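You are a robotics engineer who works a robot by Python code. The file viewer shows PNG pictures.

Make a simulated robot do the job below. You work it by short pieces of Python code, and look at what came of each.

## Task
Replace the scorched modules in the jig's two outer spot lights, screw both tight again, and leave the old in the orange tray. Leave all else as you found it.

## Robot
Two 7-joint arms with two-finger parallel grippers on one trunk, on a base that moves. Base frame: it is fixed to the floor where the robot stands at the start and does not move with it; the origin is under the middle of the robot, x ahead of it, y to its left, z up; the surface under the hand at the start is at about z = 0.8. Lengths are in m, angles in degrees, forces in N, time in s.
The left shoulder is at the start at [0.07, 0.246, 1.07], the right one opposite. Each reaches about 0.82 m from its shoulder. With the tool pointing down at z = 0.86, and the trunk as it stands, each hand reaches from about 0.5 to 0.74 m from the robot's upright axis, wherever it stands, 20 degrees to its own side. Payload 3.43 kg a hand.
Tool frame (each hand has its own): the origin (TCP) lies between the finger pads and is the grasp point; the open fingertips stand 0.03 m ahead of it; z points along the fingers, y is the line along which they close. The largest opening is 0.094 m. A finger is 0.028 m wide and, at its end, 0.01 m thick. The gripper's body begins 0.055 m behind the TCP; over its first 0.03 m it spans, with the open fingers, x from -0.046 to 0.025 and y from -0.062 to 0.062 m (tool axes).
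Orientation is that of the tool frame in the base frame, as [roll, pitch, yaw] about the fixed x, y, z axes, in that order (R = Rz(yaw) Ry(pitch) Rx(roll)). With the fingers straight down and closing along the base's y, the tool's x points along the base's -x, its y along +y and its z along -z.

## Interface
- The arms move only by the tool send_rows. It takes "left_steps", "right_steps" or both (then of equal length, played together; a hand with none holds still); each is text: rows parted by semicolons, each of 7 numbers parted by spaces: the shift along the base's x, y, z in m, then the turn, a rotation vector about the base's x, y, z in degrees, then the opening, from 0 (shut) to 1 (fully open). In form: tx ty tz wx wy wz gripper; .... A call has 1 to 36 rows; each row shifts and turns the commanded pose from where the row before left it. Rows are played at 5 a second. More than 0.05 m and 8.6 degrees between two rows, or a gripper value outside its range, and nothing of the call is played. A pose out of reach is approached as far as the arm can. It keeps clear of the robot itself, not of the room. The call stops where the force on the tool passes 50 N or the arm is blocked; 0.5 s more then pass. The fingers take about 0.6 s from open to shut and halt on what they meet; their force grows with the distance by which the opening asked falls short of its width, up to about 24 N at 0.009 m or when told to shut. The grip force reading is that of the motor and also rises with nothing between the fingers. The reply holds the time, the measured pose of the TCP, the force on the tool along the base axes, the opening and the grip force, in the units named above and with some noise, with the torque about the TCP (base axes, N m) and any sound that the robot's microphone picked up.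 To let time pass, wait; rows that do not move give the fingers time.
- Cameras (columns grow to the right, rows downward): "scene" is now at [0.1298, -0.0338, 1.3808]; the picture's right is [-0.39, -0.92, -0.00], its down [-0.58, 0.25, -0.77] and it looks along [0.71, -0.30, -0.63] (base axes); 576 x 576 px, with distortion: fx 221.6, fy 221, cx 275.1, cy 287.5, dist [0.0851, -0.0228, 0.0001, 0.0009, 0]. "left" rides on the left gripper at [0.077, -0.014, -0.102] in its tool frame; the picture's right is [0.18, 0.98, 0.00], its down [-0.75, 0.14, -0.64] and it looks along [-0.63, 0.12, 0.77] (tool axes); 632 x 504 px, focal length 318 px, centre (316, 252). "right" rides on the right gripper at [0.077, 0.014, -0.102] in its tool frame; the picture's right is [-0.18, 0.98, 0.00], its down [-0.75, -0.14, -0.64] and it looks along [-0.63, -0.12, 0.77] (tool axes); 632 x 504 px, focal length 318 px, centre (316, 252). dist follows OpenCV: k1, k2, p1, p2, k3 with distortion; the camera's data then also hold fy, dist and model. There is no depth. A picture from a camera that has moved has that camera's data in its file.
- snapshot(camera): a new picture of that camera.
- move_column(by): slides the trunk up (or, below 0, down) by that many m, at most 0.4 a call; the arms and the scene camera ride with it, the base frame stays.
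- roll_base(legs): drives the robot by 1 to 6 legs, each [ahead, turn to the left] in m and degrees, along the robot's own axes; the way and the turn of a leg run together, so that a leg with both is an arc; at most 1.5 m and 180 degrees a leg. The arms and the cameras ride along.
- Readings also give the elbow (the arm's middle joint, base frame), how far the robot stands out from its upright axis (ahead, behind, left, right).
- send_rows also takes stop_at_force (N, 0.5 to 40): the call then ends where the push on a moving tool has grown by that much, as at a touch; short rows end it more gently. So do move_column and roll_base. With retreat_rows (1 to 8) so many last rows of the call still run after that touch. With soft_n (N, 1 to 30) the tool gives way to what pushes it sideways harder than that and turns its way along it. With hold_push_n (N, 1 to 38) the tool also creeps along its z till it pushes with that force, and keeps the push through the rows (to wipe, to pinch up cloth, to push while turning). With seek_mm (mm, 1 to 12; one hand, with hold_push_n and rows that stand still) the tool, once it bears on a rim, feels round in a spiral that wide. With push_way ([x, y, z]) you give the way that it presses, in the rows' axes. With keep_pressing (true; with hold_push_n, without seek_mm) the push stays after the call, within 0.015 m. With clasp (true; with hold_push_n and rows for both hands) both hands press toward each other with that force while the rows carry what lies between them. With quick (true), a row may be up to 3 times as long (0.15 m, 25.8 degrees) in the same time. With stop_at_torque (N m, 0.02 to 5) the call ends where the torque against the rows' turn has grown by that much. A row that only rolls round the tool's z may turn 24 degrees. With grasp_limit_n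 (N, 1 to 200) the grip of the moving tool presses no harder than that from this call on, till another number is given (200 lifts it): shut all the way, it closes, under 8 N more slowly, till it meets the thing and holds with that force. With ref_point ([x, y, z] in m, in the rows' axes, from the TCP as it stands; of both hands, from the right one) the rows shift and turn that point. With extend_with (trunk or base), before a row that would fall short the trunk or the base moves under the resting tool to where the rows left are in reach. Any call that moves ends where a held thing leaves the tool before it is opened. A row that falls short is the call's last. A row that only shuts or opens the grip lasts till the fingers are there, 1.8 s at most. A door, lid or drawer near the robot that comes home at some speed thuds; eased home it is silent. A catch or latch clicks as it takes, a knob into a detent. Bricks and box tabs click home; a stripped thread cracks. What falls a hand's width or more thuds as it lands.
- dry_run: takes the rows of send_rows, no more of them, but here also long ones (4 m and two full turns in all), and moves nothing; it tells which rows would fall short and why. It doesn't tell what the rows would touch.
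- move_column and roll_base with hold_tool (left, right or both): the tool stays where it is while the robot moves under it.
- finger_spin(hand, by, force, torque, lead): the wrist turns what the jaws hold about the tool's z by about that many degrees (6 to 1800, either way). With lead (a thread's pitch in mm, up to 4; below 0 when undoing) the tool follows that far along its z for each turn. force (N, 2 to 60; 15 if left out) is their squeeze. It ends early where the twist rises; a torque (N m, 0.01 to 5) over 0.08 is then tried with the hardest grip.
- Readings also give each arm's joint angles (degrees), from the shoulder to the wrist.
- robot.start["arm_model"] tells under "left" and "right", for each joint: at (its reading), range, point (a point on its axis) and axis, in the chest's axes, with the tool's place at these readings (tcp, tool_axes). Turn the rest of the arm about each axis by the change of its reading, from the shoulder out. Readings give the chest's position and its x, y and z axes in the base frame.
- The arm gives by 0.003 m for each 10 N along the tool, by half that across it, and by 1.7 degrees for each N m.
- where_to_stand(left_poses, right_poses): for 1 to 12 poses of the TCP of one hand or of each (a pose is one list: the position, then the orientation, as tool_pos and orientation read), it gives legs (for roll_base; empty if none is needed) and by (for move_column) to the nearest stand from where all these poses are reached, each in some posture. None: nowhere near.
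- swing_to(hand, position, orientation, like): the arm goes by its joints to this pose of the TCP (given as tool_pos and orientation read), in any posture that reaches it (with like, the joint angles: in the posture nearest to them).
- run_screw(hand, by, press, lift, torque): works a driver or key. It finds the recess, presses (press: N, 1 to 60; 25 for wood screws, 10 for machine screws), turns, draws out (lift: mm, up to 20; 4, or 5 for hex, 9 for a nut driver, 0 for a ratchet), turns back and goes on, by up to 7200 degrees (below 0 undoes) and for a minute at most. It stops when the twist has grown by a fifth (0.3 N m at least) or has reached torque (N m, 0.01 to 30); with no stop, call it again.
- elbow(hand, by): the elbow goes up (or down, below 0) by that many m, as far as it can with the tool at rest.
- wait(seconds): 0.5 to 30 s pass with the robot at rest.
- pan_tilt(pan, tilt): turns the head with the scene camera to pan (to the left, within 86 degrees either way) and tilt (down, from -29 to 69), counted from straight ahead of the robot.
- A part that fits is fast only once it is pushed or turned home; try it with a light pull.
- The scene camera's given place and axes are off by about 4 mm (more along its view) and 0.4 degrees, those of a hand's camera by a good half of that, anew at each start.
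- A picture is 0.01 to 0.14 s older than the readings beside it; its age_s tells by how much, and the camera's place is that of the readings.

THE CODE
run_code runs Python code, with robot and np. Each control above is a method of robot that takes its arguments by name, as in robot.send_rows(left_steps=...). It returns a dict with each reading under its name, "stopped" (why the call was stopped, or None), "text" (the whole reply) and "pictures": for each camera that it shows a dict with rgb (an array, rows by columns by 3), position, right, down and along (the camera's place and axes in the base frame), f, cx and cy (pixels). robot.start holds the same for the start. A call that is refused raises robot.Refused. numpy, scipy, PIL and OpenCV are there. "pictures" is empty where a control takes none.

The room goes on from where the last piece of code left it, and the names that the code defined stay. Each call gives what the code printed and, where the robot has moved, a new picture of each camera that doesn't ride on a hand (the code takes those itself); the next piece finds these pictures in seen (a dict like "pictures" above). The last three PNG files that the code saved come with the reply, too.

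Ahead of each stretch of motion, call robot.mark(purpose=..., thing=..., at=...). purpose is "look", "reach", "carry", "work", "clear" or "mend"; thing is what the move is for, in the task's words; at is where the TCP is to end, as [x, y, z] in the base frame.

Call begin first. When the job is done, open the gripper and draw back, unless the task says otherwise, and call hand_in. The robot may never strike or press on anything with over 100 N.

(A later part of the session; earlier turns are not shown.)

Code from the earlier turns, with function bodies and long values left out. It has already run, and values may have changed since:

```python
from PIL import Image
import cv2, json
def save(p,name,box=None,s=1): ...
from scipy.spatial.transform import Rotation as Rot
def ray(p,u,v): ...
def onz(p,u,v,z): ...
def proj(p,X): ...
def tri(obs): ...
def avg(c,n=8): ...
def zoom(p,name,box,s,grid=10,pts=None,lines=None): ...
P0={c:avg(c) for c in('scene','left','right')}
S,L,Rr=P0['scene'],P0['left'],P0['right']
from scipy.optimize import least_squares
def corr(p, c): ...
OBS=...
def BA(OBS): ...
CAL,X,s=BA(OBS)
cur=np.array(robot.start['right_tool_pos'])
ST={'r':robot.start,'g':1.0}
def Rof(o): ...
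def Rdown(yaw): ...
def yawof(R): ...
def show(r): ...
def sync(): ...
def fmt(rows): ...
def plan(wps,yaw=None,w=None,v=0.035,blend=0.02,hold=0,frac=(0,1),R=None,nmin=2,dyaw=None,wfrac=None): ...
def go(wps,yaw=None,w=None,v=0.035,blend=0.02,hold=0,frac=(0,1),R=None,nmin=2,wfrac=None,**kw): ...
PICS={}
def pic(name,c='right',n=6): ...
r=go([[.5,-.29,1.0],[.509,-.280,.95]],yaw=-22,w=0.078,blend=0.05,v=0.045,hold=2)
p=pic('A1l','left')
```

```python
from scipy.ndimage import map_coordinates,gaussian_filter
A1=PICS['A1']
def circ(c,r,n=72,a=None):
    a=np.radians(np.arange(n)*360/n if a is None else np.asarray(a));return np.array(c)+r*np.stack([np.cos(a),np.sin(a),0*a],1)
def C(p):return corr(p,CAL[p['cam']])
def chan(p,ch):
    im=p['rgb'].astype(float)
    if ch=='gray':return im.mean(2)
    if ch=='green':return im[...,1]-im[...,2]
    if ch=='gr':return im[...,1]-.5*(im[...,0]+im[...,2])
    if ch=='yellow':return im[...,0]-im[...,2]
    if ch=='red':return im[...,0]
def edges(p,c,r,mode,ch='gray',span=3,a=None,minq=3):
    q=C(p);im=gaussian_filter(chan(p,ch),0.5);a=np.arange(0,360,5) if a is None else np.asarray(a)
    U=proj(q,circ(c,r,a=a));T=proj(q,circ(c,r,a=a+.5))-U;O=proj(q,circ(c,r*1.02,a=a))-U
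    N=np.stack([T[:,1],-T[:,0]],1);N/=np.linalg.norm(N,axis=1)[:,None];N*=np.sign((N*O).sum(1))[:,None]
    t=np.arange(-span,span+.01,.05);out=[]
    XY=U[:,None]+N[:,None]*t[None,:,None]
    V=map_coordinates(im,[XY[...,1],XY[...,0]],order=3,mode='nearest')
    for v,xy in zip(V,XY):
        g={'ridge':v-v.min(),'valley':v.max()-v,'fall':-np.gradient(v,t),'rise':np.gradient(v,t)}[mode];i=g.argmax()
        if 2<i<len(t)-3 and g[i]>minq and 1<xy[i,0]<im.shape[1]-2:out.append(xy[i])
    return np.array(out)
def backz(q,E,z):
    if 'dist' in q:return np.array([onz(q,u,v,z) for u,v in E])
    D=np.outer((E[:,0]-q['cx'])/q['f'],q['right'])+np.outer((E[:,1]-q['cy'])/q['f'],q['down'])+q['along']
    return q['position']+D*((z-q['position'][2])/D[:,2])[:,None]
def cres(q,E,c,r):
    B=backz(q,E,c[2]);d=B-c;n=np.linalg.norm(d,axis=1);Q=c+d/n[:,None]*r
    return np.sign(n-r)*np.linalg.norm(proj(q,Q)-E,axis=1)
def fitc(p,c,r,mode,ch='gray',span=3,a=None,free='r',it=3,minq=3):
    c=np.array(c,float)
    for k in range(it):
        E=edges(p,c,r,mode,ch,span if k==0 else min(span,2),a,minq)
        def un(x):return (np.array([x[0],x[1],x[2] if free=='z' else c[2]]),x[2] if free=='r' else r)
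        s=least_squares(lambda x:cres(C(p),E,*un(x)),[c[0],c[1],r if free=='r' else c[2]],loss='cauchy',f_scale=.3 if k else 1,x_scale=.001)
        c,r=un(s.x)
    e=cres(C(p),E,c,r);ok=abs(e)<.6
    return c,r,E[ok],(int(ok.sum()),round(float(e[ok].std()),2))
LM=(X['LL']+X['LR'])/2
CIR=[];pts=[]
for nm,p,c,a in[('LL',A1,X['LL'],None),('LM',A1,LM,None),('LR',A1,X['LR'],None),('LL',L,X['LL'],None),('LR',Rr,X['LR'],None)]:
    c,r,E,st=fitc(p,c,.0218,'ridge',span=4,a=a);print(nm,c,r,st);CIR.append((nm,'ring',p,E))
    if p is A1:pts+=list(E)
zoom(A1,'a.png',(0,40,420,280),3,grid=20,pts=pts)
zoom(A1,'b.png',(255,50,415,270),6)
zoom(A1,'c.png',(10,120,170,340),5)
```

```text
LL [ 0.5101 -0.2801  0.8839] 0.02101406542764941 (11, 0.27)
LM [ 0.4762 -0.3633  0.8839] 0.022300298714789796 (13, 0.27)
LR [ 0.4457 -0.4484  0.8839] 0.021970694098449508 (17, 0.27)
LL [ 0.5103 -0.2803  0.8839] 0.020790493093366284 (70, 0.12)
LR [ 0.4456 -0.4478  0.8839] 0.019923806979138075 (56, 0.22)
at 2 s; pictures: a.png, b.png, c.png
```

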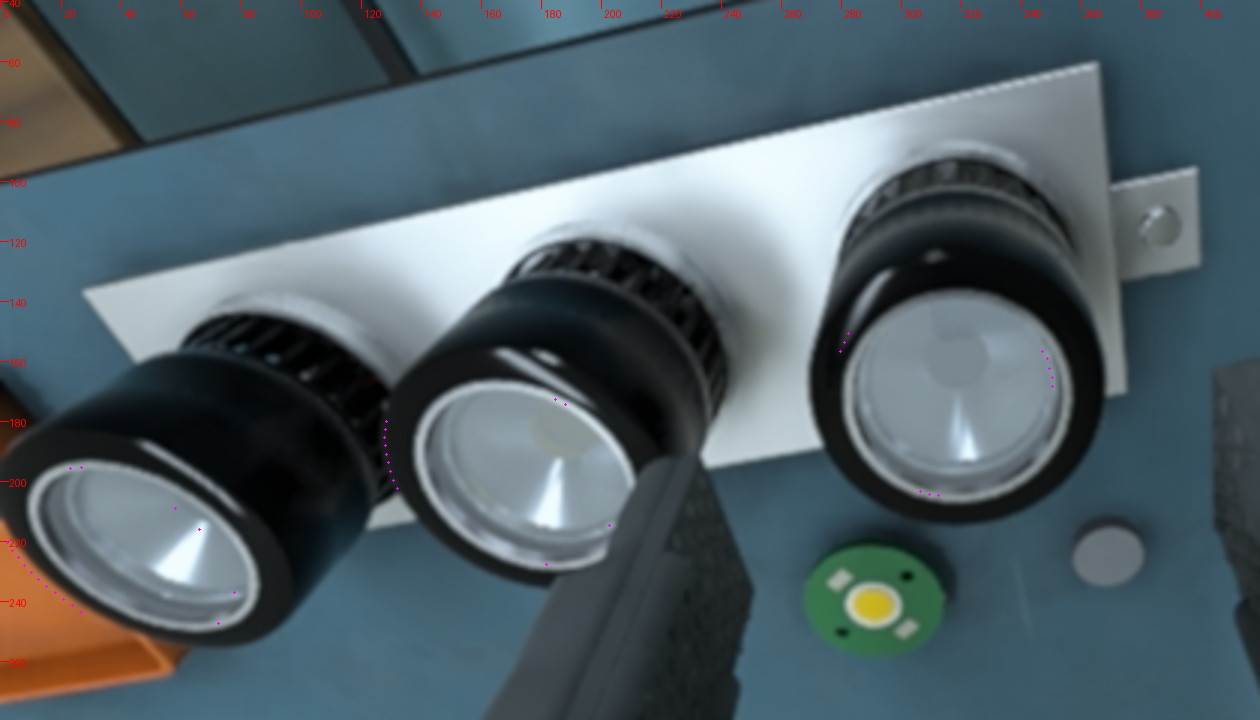

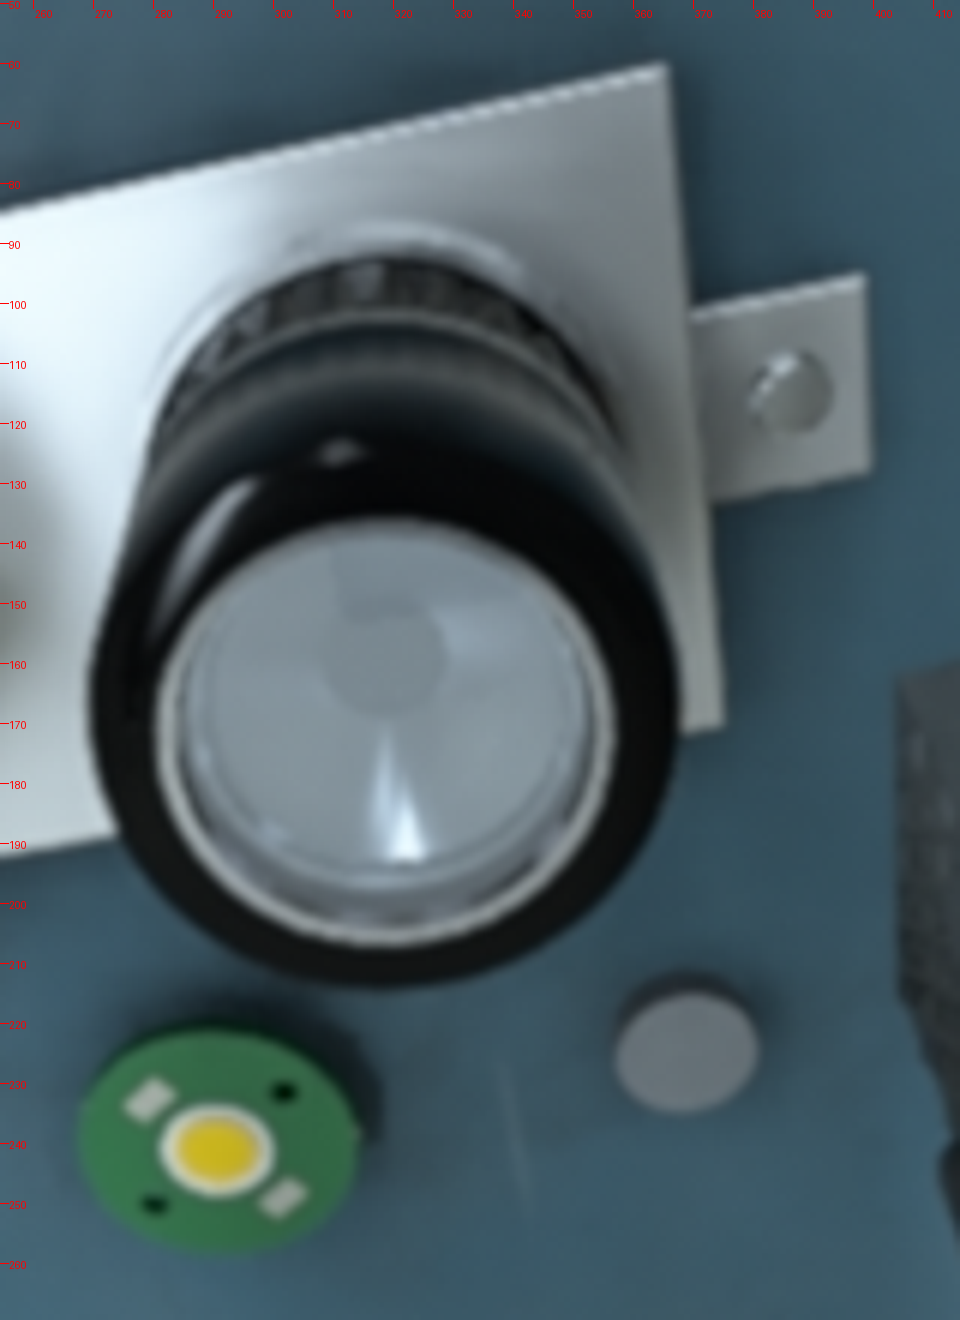

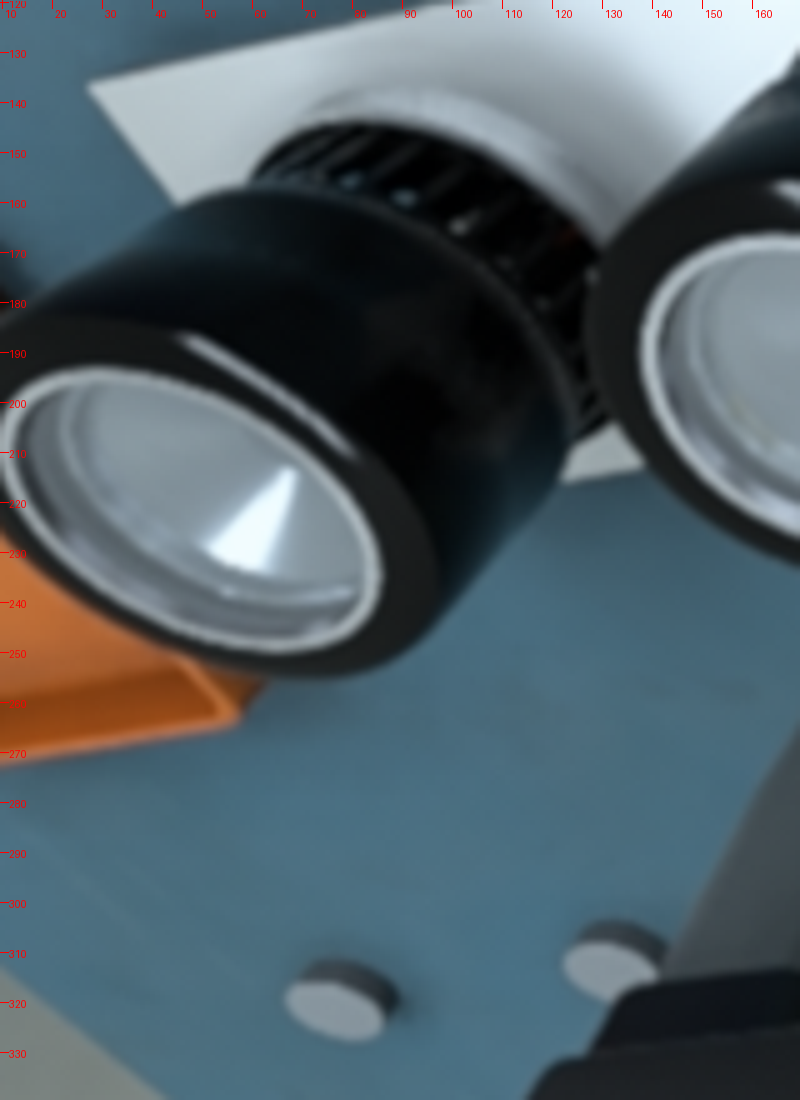

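```python
CIR=[];pts=[]
for nm,p,uv in[('LL',A1,(318.5,171.5)),('LM',A1,(175,198.5)),('LR',A1,(48,222)),('LL',L,(56.5,171)),('LR',Rr,(355.5,193))]:
    c,r,E,st=fitc(p,onz(C(p),*uv,.883),.0214,'fall',span=4,minq=12);print(nm,c,r,st);CIR.append((nm,'ring',p,E))
    if p is A1:pts+=list(E)
OBS['LL']=[(S,300.7,320.3)];OBS['LR']=[(S,362,319.8)];OBS['LM']=[(S,331.3,320)]
OBS['jnl'].append((A1,365.5,59.8));OBS['jnr'].append((A1,26.6,136.4));OBS['jfl'].append((A1,375.2,170.5));OBS['sL'].append((A1,386.5,115.3))
OBS['m2'].append((A1,290.6,241.2));OBS['p0'].append((A1,368.8,224.8));OBS['p2'].append((A1,131.5,313.5));OBS['p3']=[(S,384,298.6),(A1,76.5,321.3)]
OBS['t1']=[(A1,398.7,95),(L,163,159),(Rr,526.5,186)];OBS['t2']=[(A1,399.7,127.7),(L,158,175.3)]
X['LM']=LM
SAME=[('jnl','jnr'),('jnl','jfl'),('sL','sR'),('LL','LR'),('LL','LM'),('p0','p1'),('p1','p2'),('p2','p3'),('t1','t2')]
RAD={'ring':.0214};PRI=[]
def BA2():
    names=list(dict.fromkeys(list(OBS)+[c[0] for c in CIR]));cams=['scene','left','right'];rn=list(RAD)
    ps={id(o[0]):o[0] for n in OBS for o in OBS[n]};ps.update({id(c[2]):c[2] for c in CIR});pk=list(ps)
    x0=np.concatenate([CAL[c] for c in cams]+[X[n] if n in X else tri(OBS[n])[0] for n in names]+[[RAD[k] for k in rn],np.zeros(6*len(pk))])
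    sg=np.array([.003,.003,.005,.005,.005,.005]+[.0018,.0018,.003,.003,.003,.003]*2);n3=18+3*len(names)
    def f(x):
        Xs=dict(zip(names,x[18:n3].reshape(-1,3)));Rs=dict(zip(rn,x[n3:]));e=x[n3+len(rn):].reshape(-1,6)
        r=[x[:18]/sg,(e/([.0001]*3+[.0004]*3)).ravel()]
        Q={k:corr(ps[k],x[6*cams.index(ps[k]['cam']):][:6]+e[i]) for i,k in enumerate(pk)}
        for n in OBS:
            for p,u,v in OBS[n]:r.append((proj(Q[id(p)],Xs[n])[0]-[u,v])/0.5)
        for n,k,p,E in CIR:r.append(cres(Q[id(p)],E,Xs[n],Rs[k])/(.25*np.sqrt(max(1,len(E)/8))))
        r.append([(Xs[a][2]-Xs[b][2])/0.0003 for a,b in SAME])
        r.append([(Xs[n][k]-v)/s for n,k,v,s in PRI])
        return np.concatenate(r)
    s=least_squares(f,x0,x_scale=.001);sd=np.sqrt(np.diag(np.linalg.inv(s.jac.T@s.jac)))
    for i,c in enumerate(cams):CAL[c]=s.x[6*i:6*i+6];print(c,CAL[c],sd[6*i:6*i+6])
    for i,n in enumerate(names):X[n]=s.x[18+3*i:21+3*i];print(n,X[n],sd[18+3*i:21+3*i])
    RAD.update(zip(rn,s.x[n3:]));print(RAD,s.cost)
BA2()
print(fitc(A1,X['LL']-[0,0,.002],.028,'rise',span=4,a=np.arange(-100,60,5)))
pts=[]
for z in(.88,.84):pts+=list(proj(C(L),circ([*X['LL'][:2],z],.028)))
zoom(L,'a.png',(0,90,170,220),6,pts=pts)
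```

```text
LL [ 0.5129 -0.2784  0.883 ] 0.021948532706955615 (72, 0.08)
LM [ 0.4804 -0.3609  0.883 ] 0.02192116709928989 (60, 0.15)
LR [ 0.448  -0.4432  0.883 ] 0.0219184410365987 (72, 0.24)
LL [ 0.5109 -0.281   0.883 ] 0.021863910690819992 (72, 0.15)
LR [ 0.4458 -0.4471  0.883 ] 0.022602345681478456 (72, 0.09)
scene [ 0.0013  0.002   0.0009 -0.0054  0.0014 -0.0004] [0.0022 0.0023 0.0031 0.0032 0.0029 0.0031]
left [ 0.0026  0.0022  0.0007 -0.0018  0.0021 -0.0001] [0.0014 0.0013 0.0019 0.0022 0.0023 0.0024]
right [-0.0028 -0.0005  0.0009  0.0039 -0.002  -0.0002] [0.0011 0.0012 0.0017 0.0019 0.0014 0.0016]
jnl [ 0.4909 -0.2307  0.8049] [0.0013 0.0011 0.0018]
jnr [ 0.3955 -0.4735  0.805 ] [0.0013 0.0012 0.0018]
jfl [ 0.5659 -0.26    0.8049] [0.0012 0.0011 0.0019]
sL [ 0.5329 -0.2337  0.7991] [0.0013 0.0011 0.0022]
sR [ 0.4279 -0.4994  0.7991] [0.0015 0.0012 0.0022]
LL [ 0.5138 -0.2825  0.8777] [0.0012 0.001  0.0017]
LR [ 0.4476 -0.4504  0.8779] [0.0012 0.001  0.0017]
m2 [ 0.586  -0.3596  0.8089] [0.0013 0.0011 0.002 ]
p0 [ 0.6127 -0.2893  0.804 ] [0.0013 0.0011 0.0021]
p1 [ 0.6027 -0.5173  0.8039] [0.0016 0.0012 0.002 ]
p2 [ 0.5754 -0.587   0.8039] [0.0013 0.0013 0.002 ]
LM [ 0.4807 -0.3667  0.8776] [0.0012 0.001  0.0017]
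p3 [ 0.5484 -0.657   0.8039] [0.0013 0.002  0.0021]
t1 [ 0.5254 -0.2201  0.7971] [0.0013 0.0011 0.002 ]
t2 [ 0.5479 -0.2288  0.7971] [0.0013 0.0011 0.002 ]
{'ring': np.float64(0.02237504106024425)} 26.48499517763875
(array([ 0.514 , -0.2827,  0.8757]), np.float64(0.0288716865342663), array([[274.9634, 189.9901],
       [277.0443, 193.2698],
       [279.3522, 196.3814],
       [281.8742, 199.3189],
       [284.7632, 201.8887],
       [287.6917, 204.4079],
       [290.8988, 206.5631],
       [294.2167, 208.5469],
       [297.7233, 210.1785],
       [301.2785, 211.7259],
       [305.0042, 212.8106],
       [308.8086, 213.5636],
       [312.6323, 214.2296],
       [316.5074, 214.5115],
       [320.3921, 214.4566],
       [324.2539, 214.0658],
       [328.1071, 213.5881],
       [331.8954, 212.7276],
       [335.6087, 211.5867],
       [339.2451, 210.2153],
       [342.6987, 208.4376],
       [346.0249, 206.4454],
       [349.2422, 204.2817],
       [352.3479, 201.9415],
       [355.156 , 199.2454],
       [357.6576, 196.263 ],
       [359.9821, 193.1409],
       [362.1238, 189.8749],
       [363.846 , 186.3579],
       [365.1603, 182.6622],
       [366.382 , 178.9201],
       [367.0664, 175.0233]]), (32, 0.06))
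at 2 s; pictures: a.png
```

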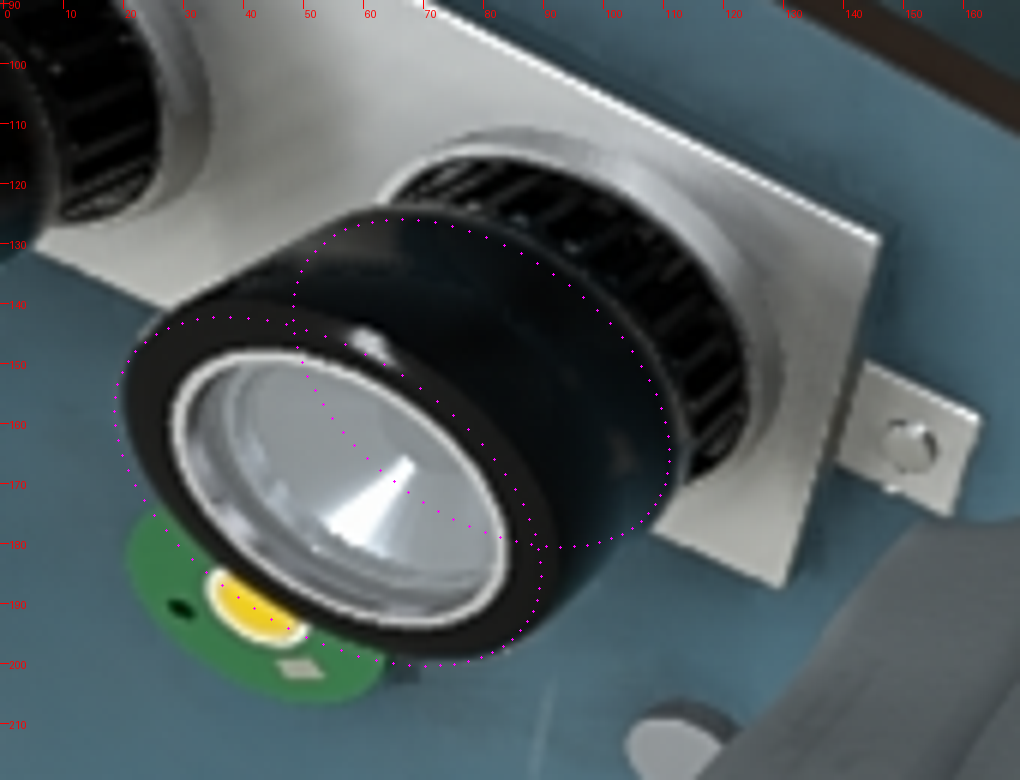

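```python
def toolcam(cal=True):
    al=np.array([-0.6324,-0.1179,0.7656]);
    p=P0['right'];Rt=Rof(robot.start['right_orientation']).as_matrix()
    q=dict(f=318.,cx=316.,cy=252.,position=np.array([0.0772,0.0145,-0.102]),right=Rt.T@p['right'],down=Rt.T@p['down'],along=Rt.T@p['along'])
    return corr(q,CAL['right']) if cal else q
print(toolcam(False))
for p,t in((P0['right'],(robot.start['right_tool_pos'],robot.start['right_orientation'])),(A1,A1['tool'])):
    Rt=Rof(t[1]).as_matrix();print(Rt.T@(p['position']-t[0]),Rt.T@p['right'],Rt.T@p['along'])
T=toolcam();pts=[]
for sy in(-1,1):
    for z in np.arange(-.03,.0301,.005):
        for x in(-.014,0,.014):pts.append([x,sy*.039,z])
pts=proj(T,pts)
zoom(A1,'a.png',(140,180,270,330),7,pts=pts);zoom(A1,'b.png',(390,150,530,300),7,pts=pts)
zoom(A1,'c.png',(60,260,600,430),2,grid=20)
```

```text
{'f': 318.0, 'cx': 316.0, 'cy': 252.0, 'position': array([ 0.0772,  0.0145, -0.102 ]), 'right': array([-0.1838,  0.983 , -0.0006]), 'down': array([-0.7525, -0.1412, -0.6433]), 'along': array([-0.6324, -0.1179,  0.7656])}
[ 0.0775  0.0148 -0.1015] [-0.1838  0.983  -0.0006] [-0.6324 -0.1179  0.7656]
[ 0.0775  0.0158 -0.1013] [-0.1827  0.9832 -0.0012] [-0.6317 -0.1165  0.7664]
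at 2 s; pictures: a.png, b.png, c.png
```

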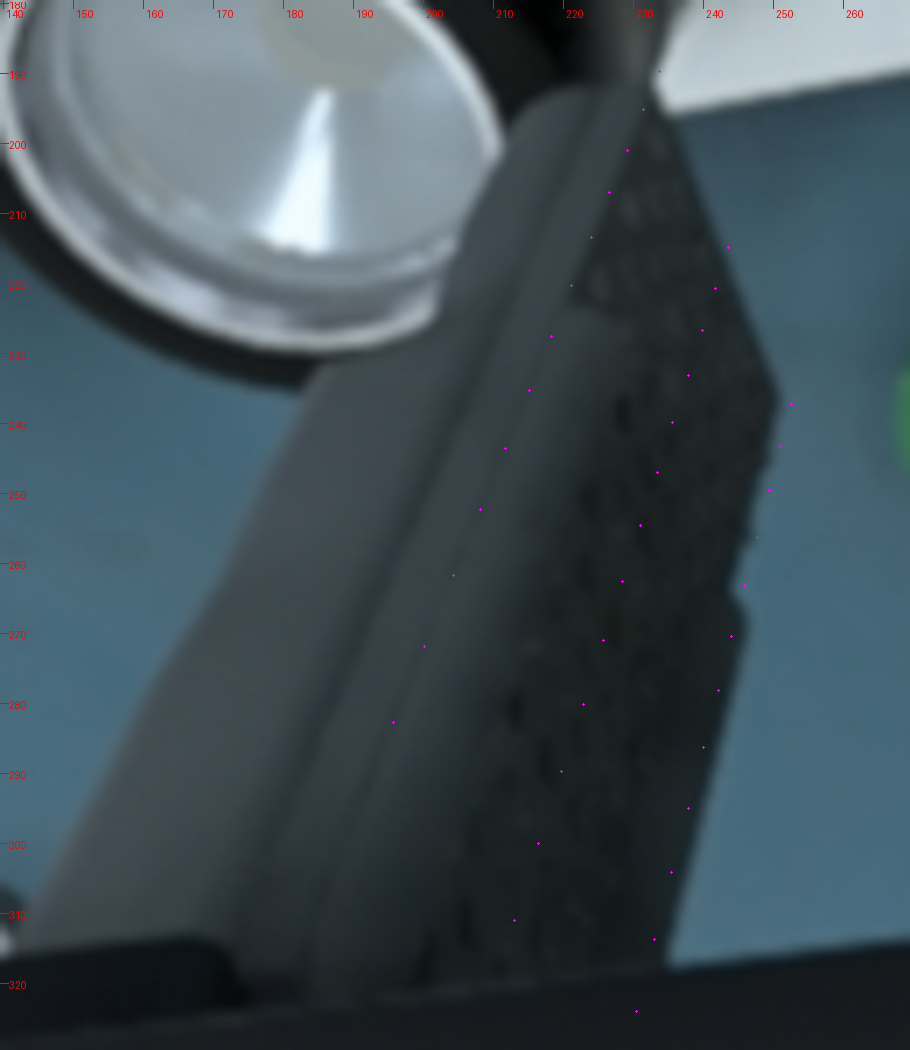

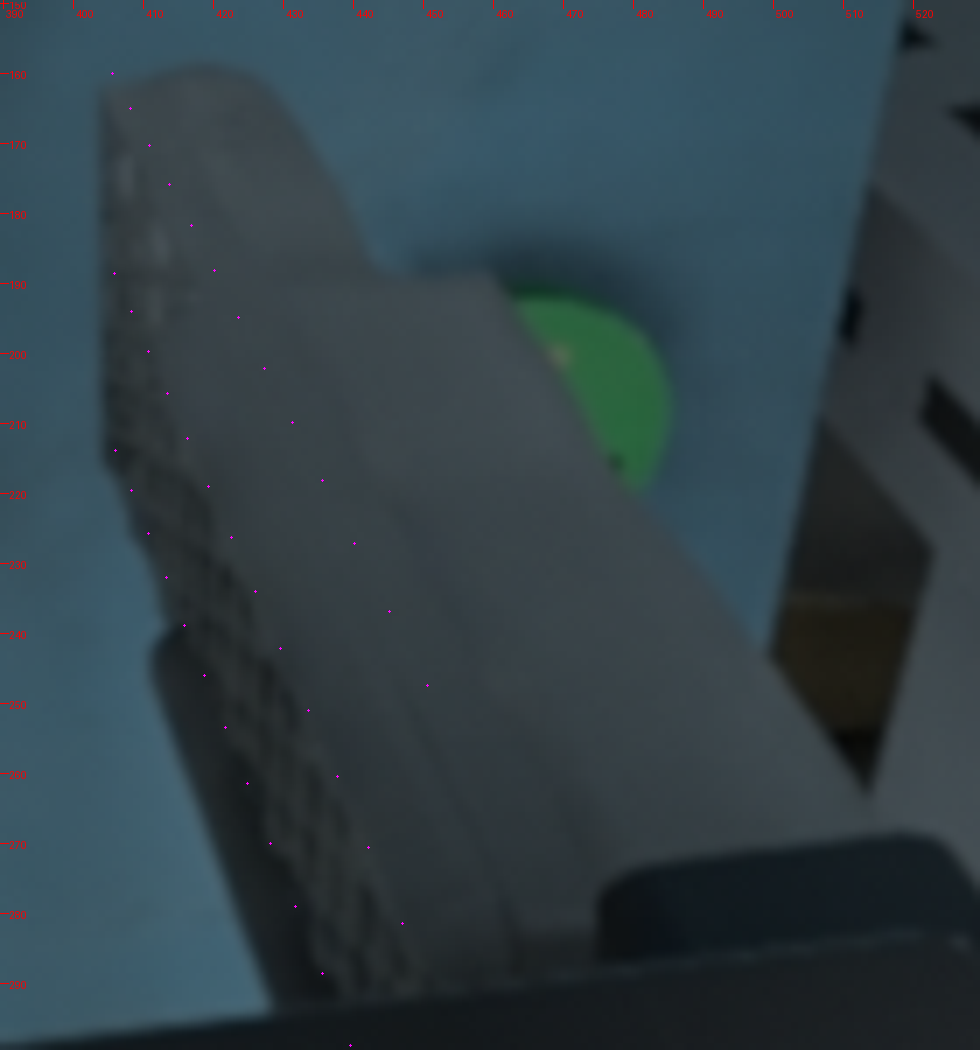

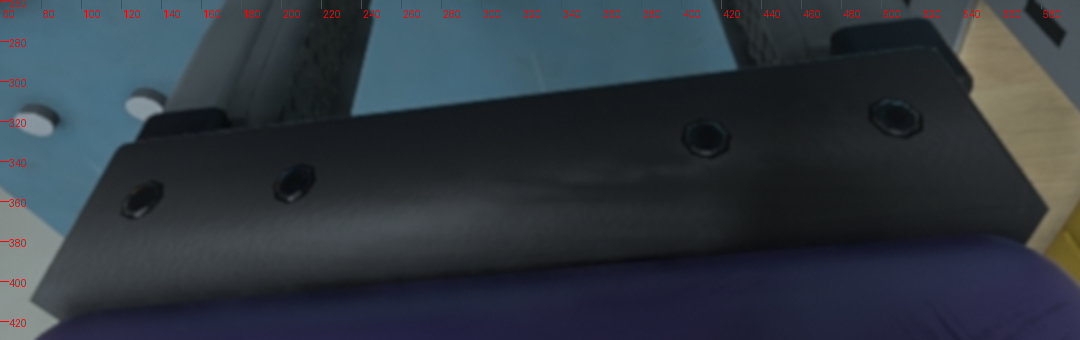

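```python
ps=[robot.snapshot(camera='right')['pictures']['right'] for _ in range(6)]
for q in ps:print(q['position'],q['right'],q['along'])
print(robot.snapshot(camera='right').keys(), robot.snapshot(camera='right')['text'])
print(A1['position'],ST['pos'])
```

```text
[ 0.4443 -0.2358  1.0513] [ 0.5392  0.8422 -0.0012] [ 0.5385 -0.3458 -0.7684]
[ 0.4443 -0.2358  1.0513] [ 0.5392  0.8422 -0.0012] [ 0.5385 -0.3458 -0.7684]
[ 0.4443 -0.2358  1.0513] [ 0.5392  0.8422 -0.0012] [ 0.5385 -0.3458 -0.7684]
[ 0.4443 -0.2358  1.0513] [ 0.5392  0.8422 -0.0012] [ 0.5385 -0.3458 -0.7684]
[ 0.4443 -0.2358  1.0513] [ 0.5392  0.8422 -0.0012] [ 0.5385 -0.3458 -0.7684]
[ 0.4443 -0.2358  1.0513] [ 0.5392  0.8422 -0.0012] [ 0.5385 -0.3458 -0.7684]
dict_keys(['stopped', 'text', 'taken', 'pictures']) taken
[ 0.4443 -0.2358  1.0513] [ 0.509 -0.28   0.95 ]
at 2 s; pictures: none, as the robot has not moved
```

```python
for q in (P0['left'],PICS['A1l'],P0['scene'],seen['scene'],robot.start['pictures']['scene']):print(q['position'],q['right'],q['along'])
a=P0['left']['rgb'][40:220,0:170].mean(2).astype(np.float32)[:150];b=PICS['A1l']['rgb'][40:220,0:170].mean(2).astype(np.float32)[:150]
print(cv2.phaseCorrelate(a,b,cv2.createHanningWindow(a.shape[::-1],cv2.CV_32F)))
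def fk(q,hand='right'):
    m=robot.start['arm_model'][hand];Rm=np.eye(3);t=np.zeros(3)
    for a,a0,p,ax in zip(q,m['at'],m['point'],m['axis']):
        ax=np.array(ax);Rj=Rot.from_rotvec(ax/np.linalg.norm(ax)*np.radians(a-a0)).as_matrix();t=t+Rm@(np.array(p)-Rj@p);Rm=Rm@Rj
    return Rm@m['tcp']+t,Rot.from_matrix(Rm@np.array(m['tool_axes']).T).as_euler('xyz',degrees=True)
print(fk(ST['r']['right_joint angles']))
```

```text
[ 0.342  -0.0807  1.1423] [-0.1847  0.9828 -0.0001] [ 0.6313  0.1185 -0.7664]
[ 0.3421 -0.0808  1.1421] [-0.1846  0.9828  0.    ] [ 0.6313  0.1185 -0.7664]
[ 0.1298 -0.0338  1.3808] [-0.3886 -0.9214 -0.0001] [ 0.7132 -0.3007 -0.6332]
[ 0.1299 -0.0337  1.3815] [-0.3886 -0.9214  0.    ] [ 0.7131 -0.3007 -0.6332]
[ 0.1298 -0.0338  1.3808] [-0.3886 -0.9214 -0.0001] [ 0.7132 -0.3007 -0.6332]
((-0.13374026238592762, -0.06947781069465009), 0.9098211645196985)
(array([ 0.5091, -0.2793, -0.1211]), array([-179.9338,   -0.2355,  157.9093]))
at 2 s; pictures: none, as the robot has not moved
```

```python
T0=toolcam(False)
T0['right']=np.array([-0.1835,0.983,0]);T0['along']=np.array([-0.6318,-0.118,0.7661]);T0['down']=np.cross(T0['along'],T0['right']);T0['position']=np.array([0.0772,0.0144,-0.102])
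def tcp(p):
    Rc=np.stack([p['right'],p['down'],p['along']],1);Rt=Rc@np.stack([T0['right'],T0['down'],T0['along']],1).T
    Rt=Rot.from_matrix(Rt);return p['position']-Rt.apply(T0['position']),Rt
def grip_res(c,g):
    T=corr(T0,c);hw,zt,hy,xs,zs,y1,y2=g
    r=[(proj(T,[[hw,-hy,zt],[-hw,-hy,zt],[hw,hy,zt],[-hw,hy,zt]])-[[232.6,191.3],[250.8,236],[402.3,161.8],[402.8,215.5]]).ravel()/.7]
    r.append((proj(T,[[xs,-y2,zs],[xs,-y1,zs],[xs,y1,zs],[xs,y2,zs]])-[[130.5,359],[206.7,351],[412.5,328.5],[507.3,318.3]]).ravel()/.7)
    r.append([(hw-.0135)/.001,(zt-.03)/.0005,(hy-.039)/.0004,(xs-.024)/.004]);return np.concatenate(r)
G=np.array([.0135,.03,.039,.024,-.062,.02,.04])
def BA2(verbose=True):
    global G
    names=list(dict.fromkeys(list(OBS)+[c[0] for c in CIR]));cams=['scene','left','right'];rn=list(RAD)
    ps={id(o[0]):o[0] for n in OBS for o in OBS[n]};ps.update({id(c[2]):c[2] for c in CIR});pk=list(ps)
    x0=np.concatenate([CAL[c] for c in cams]+[X[n] if n in X else tri(OBS[n])[0] for n in names]+[[RAD[k] for k in rn],np.zeros(6*len(pk)),G,[0.2]])
    sg=np.array([.003,.003,.005,.005,.005,.005]+[.0018,.0018,.003,.003,.003,.003]*2);n3=18+3*len(names)
    def f(x):
        Xs=dict(zip(names,x[18:n3].reshape(-1,3)));Rs=dict(zip(rn,x[n3:]));e=x[n3+len(rn):-8].reshape(-1,6)
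        r=[x[:18]/sg,(e/([.0005]*3+[.001]*3)).ravel(),grip_res(x[12:18],x[-8:-1]),[x[-1]/.4]]
        Q={k:corr(ps[k],x[6*cams.index(ps[k]['cam']):][:6]+e[i]) for i,k in enumerate(pk)}
        for n in OBS:
            for p,u,v in OBS[n]:r.append((proj(Q[id(p)],Xs[n])[0]-[u,v])/0.5)
        for n,k,p,E in CIR:r.append((cres(Q[id(p)],E,Xs[n],Rs[k])-(x[-1] if k=='ring' and p['cam']=='right' else 0))/(.25*np.sqrt(max(1,len(E)/8))))
        r.append([(Xs[a][2]-Xs[b][2])/0.0003 for a,b in SAME])
        r.append([(Xs[n][k]-v)/s for n,k,v,s in PRI])
        return np.concatenate(r)
    s=least_squares(f,x0,x_scale=np.r_[np.ones(len(x0)-1)*.001,.3]);sd=np.sqrt(np.diag(np.linalg.inv(s.jac.T@s.jac)))
    for i,c in enumerate(cams):CAL[c]=s.x[6*i:6*i+6];print(c,CAL[c],sd[6*i:6*i+6])
    for i,n in enumerate(names):
        X[n]=s.x[18+3*i:21+3*i]
        if verbose:print(n,X[n],sd[18+3*i:21+3*i])
    G=s.x[-8:-1];RAD.update(zip(rn,s.x[n3:]));print(RAD,G,s.x[-1],s.cost)
BA2();print(tcp(A1)[0],ST['pos'])
```

```text
scene [ 0.0007  0.0019  0.0001 -0.0045  0.0008 -0.0015] [0.0021 0.0022 0.0029 0.0031 0.003  0.0031]
left [ 0.0012  0.0018  0.0022 -0.0024  0.0029 -0.0001] [0.0012 0.001  0.0016 0.0022 0.0024 0.0024]
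right [-0.0017 -0.001  -0.0009  0.0009 -0.0012 -0.0015] [0.0003 0.0005 0.0013 0.002  0.0016 0.0014]
jnl [ 0.4904 -0.2295  0.807 ] [0.0009 0.0006 0.0015]
jnr [ 0.3956 -0.472   0.8071] [0.0008 0.0008 0.0015]
jfl [ 0.5652 -0.2586  0.807 ] [0.0011 0.0007 0.0016]
sL [ 0.5321 -0.2325  0.8019] [0.0011 0.0007 0.002 ]
sR [ 0.4276 -0.4979  0.8019] [0.0012 0.0009 0.002 ]
LL [ 0.5132 -0.2809  0.8794] [0.0008 0.0005 0.0013]
LR [ 0.4473 -0.449   0.8795] [0.0008 0.0006 0.0013]
m2 [ 0.5857 -0.3581  0.8106] [0.0012 0.0008 0.0017]
p0 [ 0.6117 -0.2877  0.8062] [0.0013 0.0007 0.0018]
p1 [ 0.6026 -0.5157  0.8062] [0.0016 0.0011 0.0017]
p2 [ 0.5755 -0.5853  0.8062] [0.0012 0.0013 0.0017]
LM [ 0.4803 -0.3652  0.8793] [0.0008 0.0006 0.0013]
p3 [ 0.5486 -0.6555  0.8062] [0.0013 0.0021 0.0018]
t1 [ 0.5246 -0.219   0.7999] [0.001  0.0007 0.0018]
t2 [ 0.5469 -0.2276  0.7999] [0.0011 0.0007 0.0018]
{'ring': np.float64(0.02198969773484454)} [ 0.0138  0.03    0.039   0.0219 -0.0619  0.0225  0.0411] 0.5837069742249664 20.555769021042398
[ 0.5101 -0.278   0.949 ] [ 0.509 -0.28   0.95 ]
at 2 s; pictures: none, as the robot has not moved
```

```python
robot.mark(purpose='reach',thing="left spot light's cap",at=[.5125,-.282,.881])
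r=go([[.5125,-.282,.925],[.5125,-.282,.881]],w=0.07,v=0.02,hold=2)
p=pic('A2');print(tcp(p)[0],tcp(p)[1].as_euler('xyz',degrees=True))
c,rr,E,st=fitc(p,X['LL'],.0222,'fall',span=5,minq=12,free='z');print(c,rr,st)
zoom(p,'a.png',(130,40,530,340),3,grid=20,pts=E);q=pic('A2l','left');zoom(q,'b.png',(0,60,200,260),4,grid=0)
```

```text
t 4.0 stopped None pos [0.5127, -0.2816, 0.8806] ori [-179.9, 0.2, 157.9] yaw -22.1 
  F [-0.4, -0.5, 0.0] M [-0.03, 0.0, 0.02] open 0.0701 gf 0.0 q [143.2, -10.6, -13.2, 101.1, 37.0, -53.8, 15.7]
   ['right_mean force: [0.04, 0.29, -0.28]', "right joints allow a turn about the tool's z of: [40.0, -260.0]"]
[ 0.5132 -0.2806  0.8812] [-179.9064    0.1793  157.8721]
[ 0.5132 -0.2808  0.8803] 0.0222 (72, 0.1)
at 4 s; pictures: scene, a.png, b.png
```

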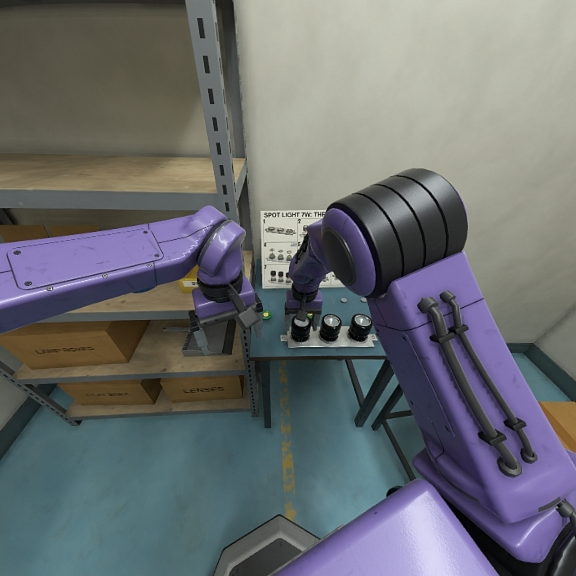

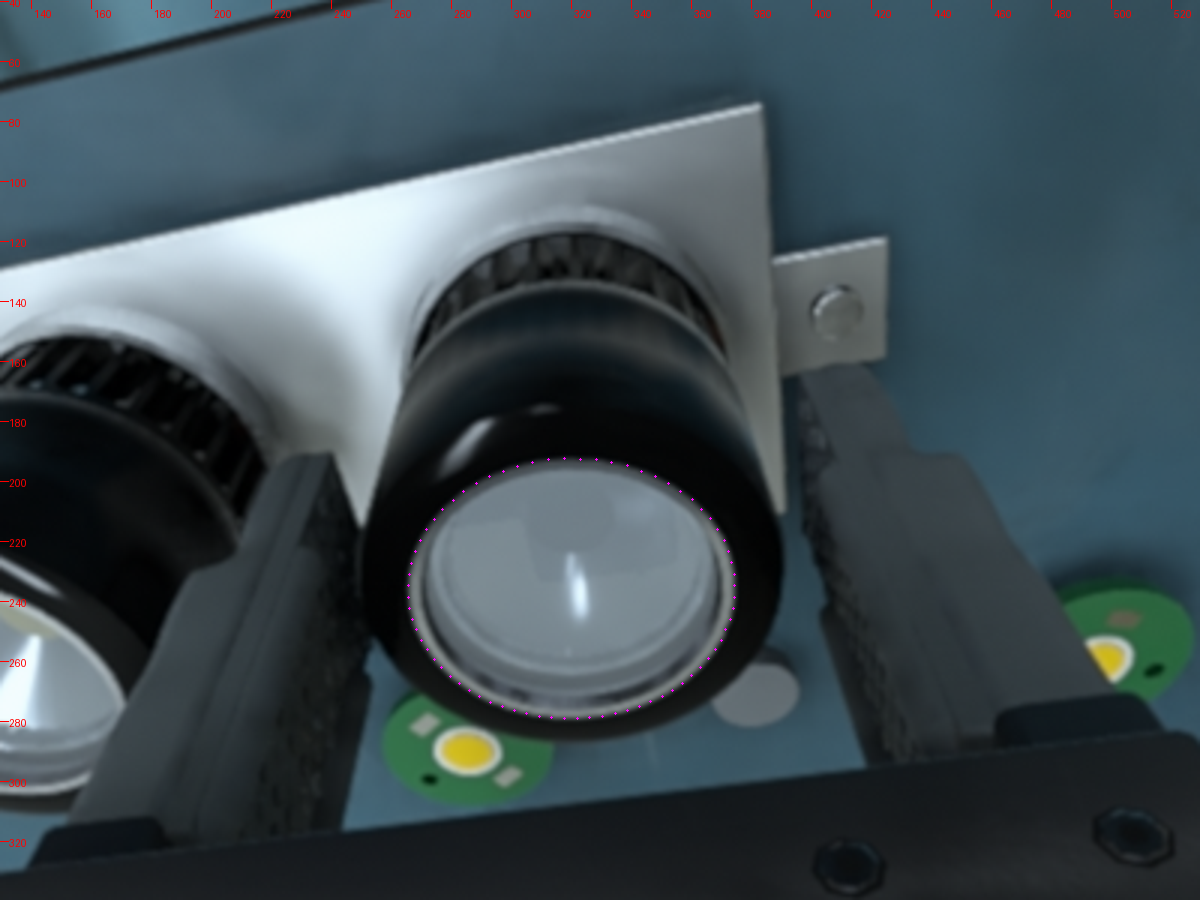

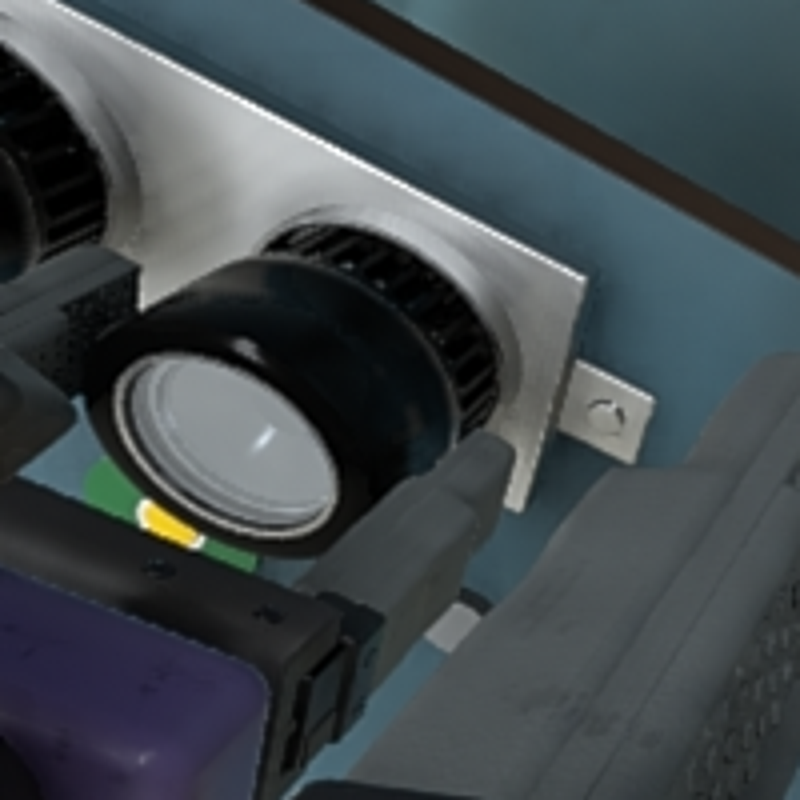

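```python
A2=PICS['A2'];CIR.append(('LL','ring',A2,E))
robot.mark(purpose='work',thing="left spot light's cap",at=[.5125,-.282,.883])
r=show(robot.finger_spin(hand='right',by=-360,force=20,torque=1.2,lead=-2))
p=pic('A3');print(tcp(p)[0],tcp(p)[1].as_euler('xyz',degrees=True))
c,rr,E,st=fitc(p,X['LL']+[0,0,.002],.0222,'fall',span=6,minq=12,free='z');print(c,rr,st)
save(p,'a.png',s=2);q=pic('A3l','left');zoom(q,'b.png',(0,60,200,260),4,grid=0)
```

```text
t 19.9 stopped it has come off its thread and is still held pos [0.5119, -0.2825, 0.8872] ori [-179.7, -0.2, -21.8] yaw 158.2 
  F [-0.3, 0.1, -0.7] M [-0.02, -0.03, -0.01] open 0.0587 gf 18.9 q [142.7, 30.9, 17.3, 101.4, -27.2, -63.4, -115.5]
   ['fingers rolled: -360.0', 'strokes: 3', 'stopped: it has come off its thread and is still held']
[ 0.5112 -0.2803  0.8875] [-179.7683   -0.1201  -21.8947]
[ 0.5085 -0.2793  0.8781] 0.0222 (23, 0.29)
at 20 s; pictures: scene, a.png, b.png
```

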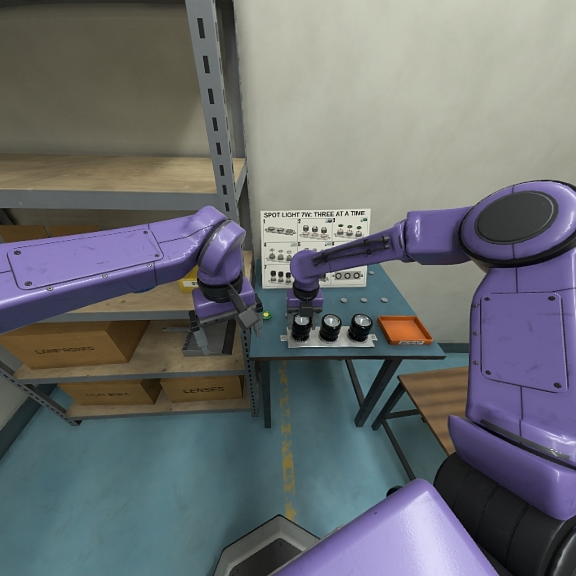

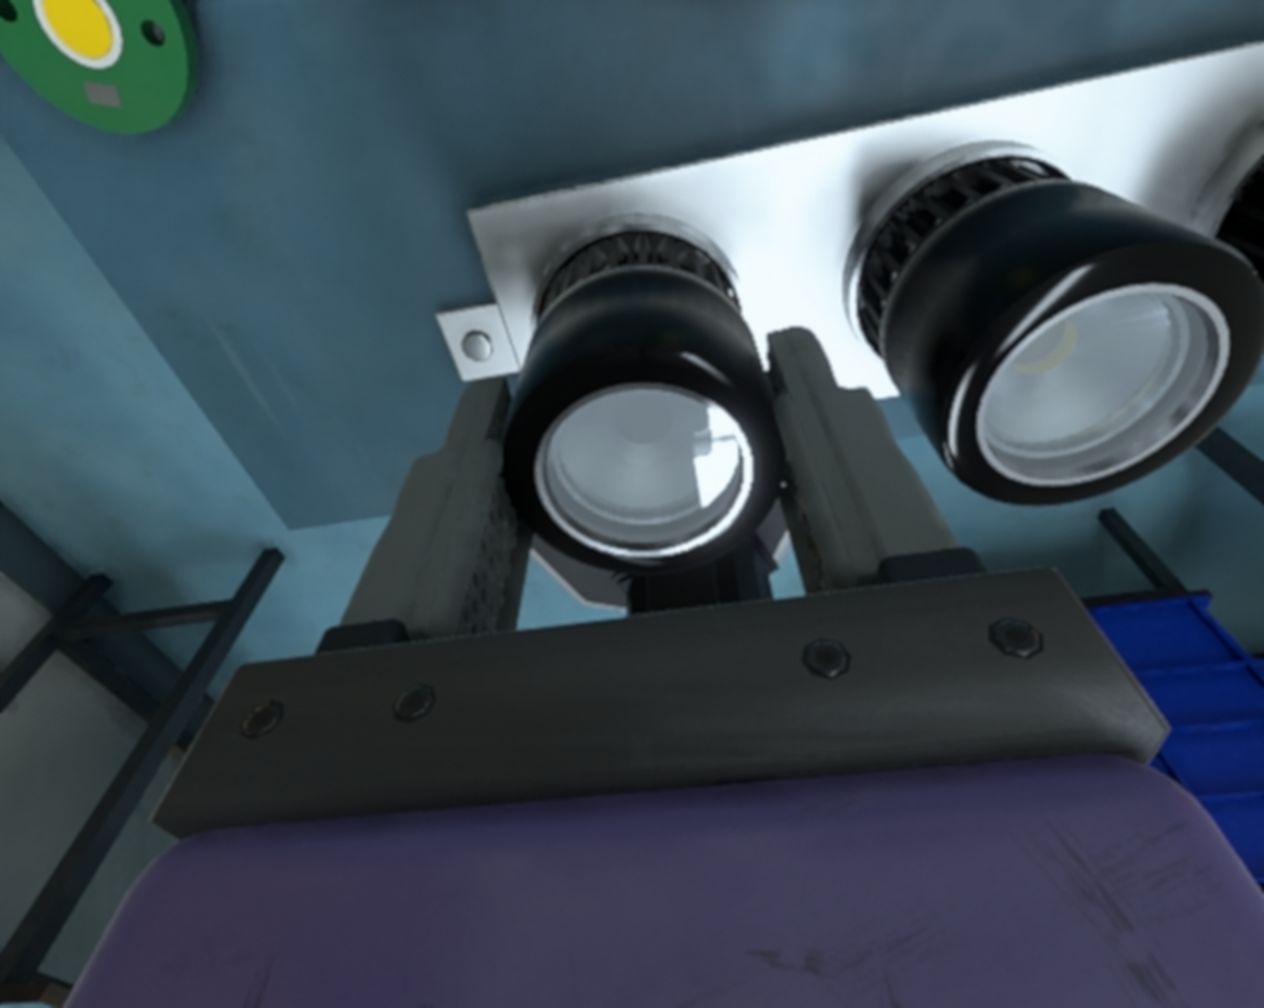

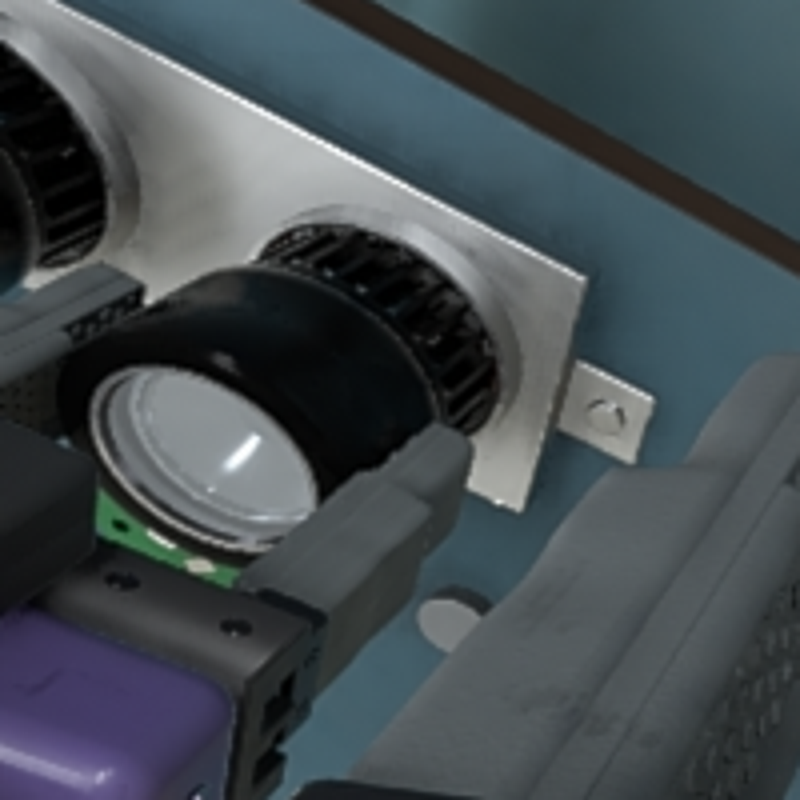

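```python
A3=PICS['A3']
c,rr,E,st=fitc(A3,onz(C(A3),322,236,.887),.0222,'fall',span=4,minq=10,free='z');print('cap',c,st)
c,rr,E2,st=fitc(A3,onz(C(A3),555,191,.88),.0222,'fall',span=6,minq=10,free='z');print('mid',c,st,X['LM'])
c,rr,E3,st=fitc(PICS['A3l'],onz(C(PICS['A3l']),51,174.5,.887),.022,'fall',span=3,minq=10,free='z');print('cap from left',c,st)
pts=proj(C(A3),[X[k] for k in('jfl','sL','t1','t2')]);print(pts)
zoom(A3,'a.png',(200,90,400,220),6,pts=pts)
print(proj(C(A2),[X[k] for k in('jnl','sL','t1','t2','m2')]))
zoom(A2,'b.png',(340,60,440,180),7,pts=proj(C(A2),[X[k] for k in('jnl','sL','t1','t2')]))
im=np.hstack([PICS[k]['rgb'][105:185,55:135] for k in('A2l','A3l')]);im=(255*(im/255.)**.5).astype(np.uint8)
Image.fromarray(im).resize((1120,560),Image.BICUBIC).save('c.png')
```

```text
cap [ 0.5115 -0.2809  0.8868] (70, 0.16)
mid [ 0.4777 -0.3639  0.8804] (72, 0.17) [ 0.4803 -0.3652  0.8793]
cap from left [ 0.5137 -0.2825  0.885 ] (61, 0.15)
[[231.8772  98.2909]
 [238.0538 167.7119]
 [230.7811 185.5008]
 [216.5692 151.2798]]
[[382.7297  73.0968]
 [407.4181 142.7608]
 [424.329  117.3084]
 [423.8659 157.5687]
 [285.4844 288.63  ]]
at 20 s; pictures: a.png, b.png, c.png
```

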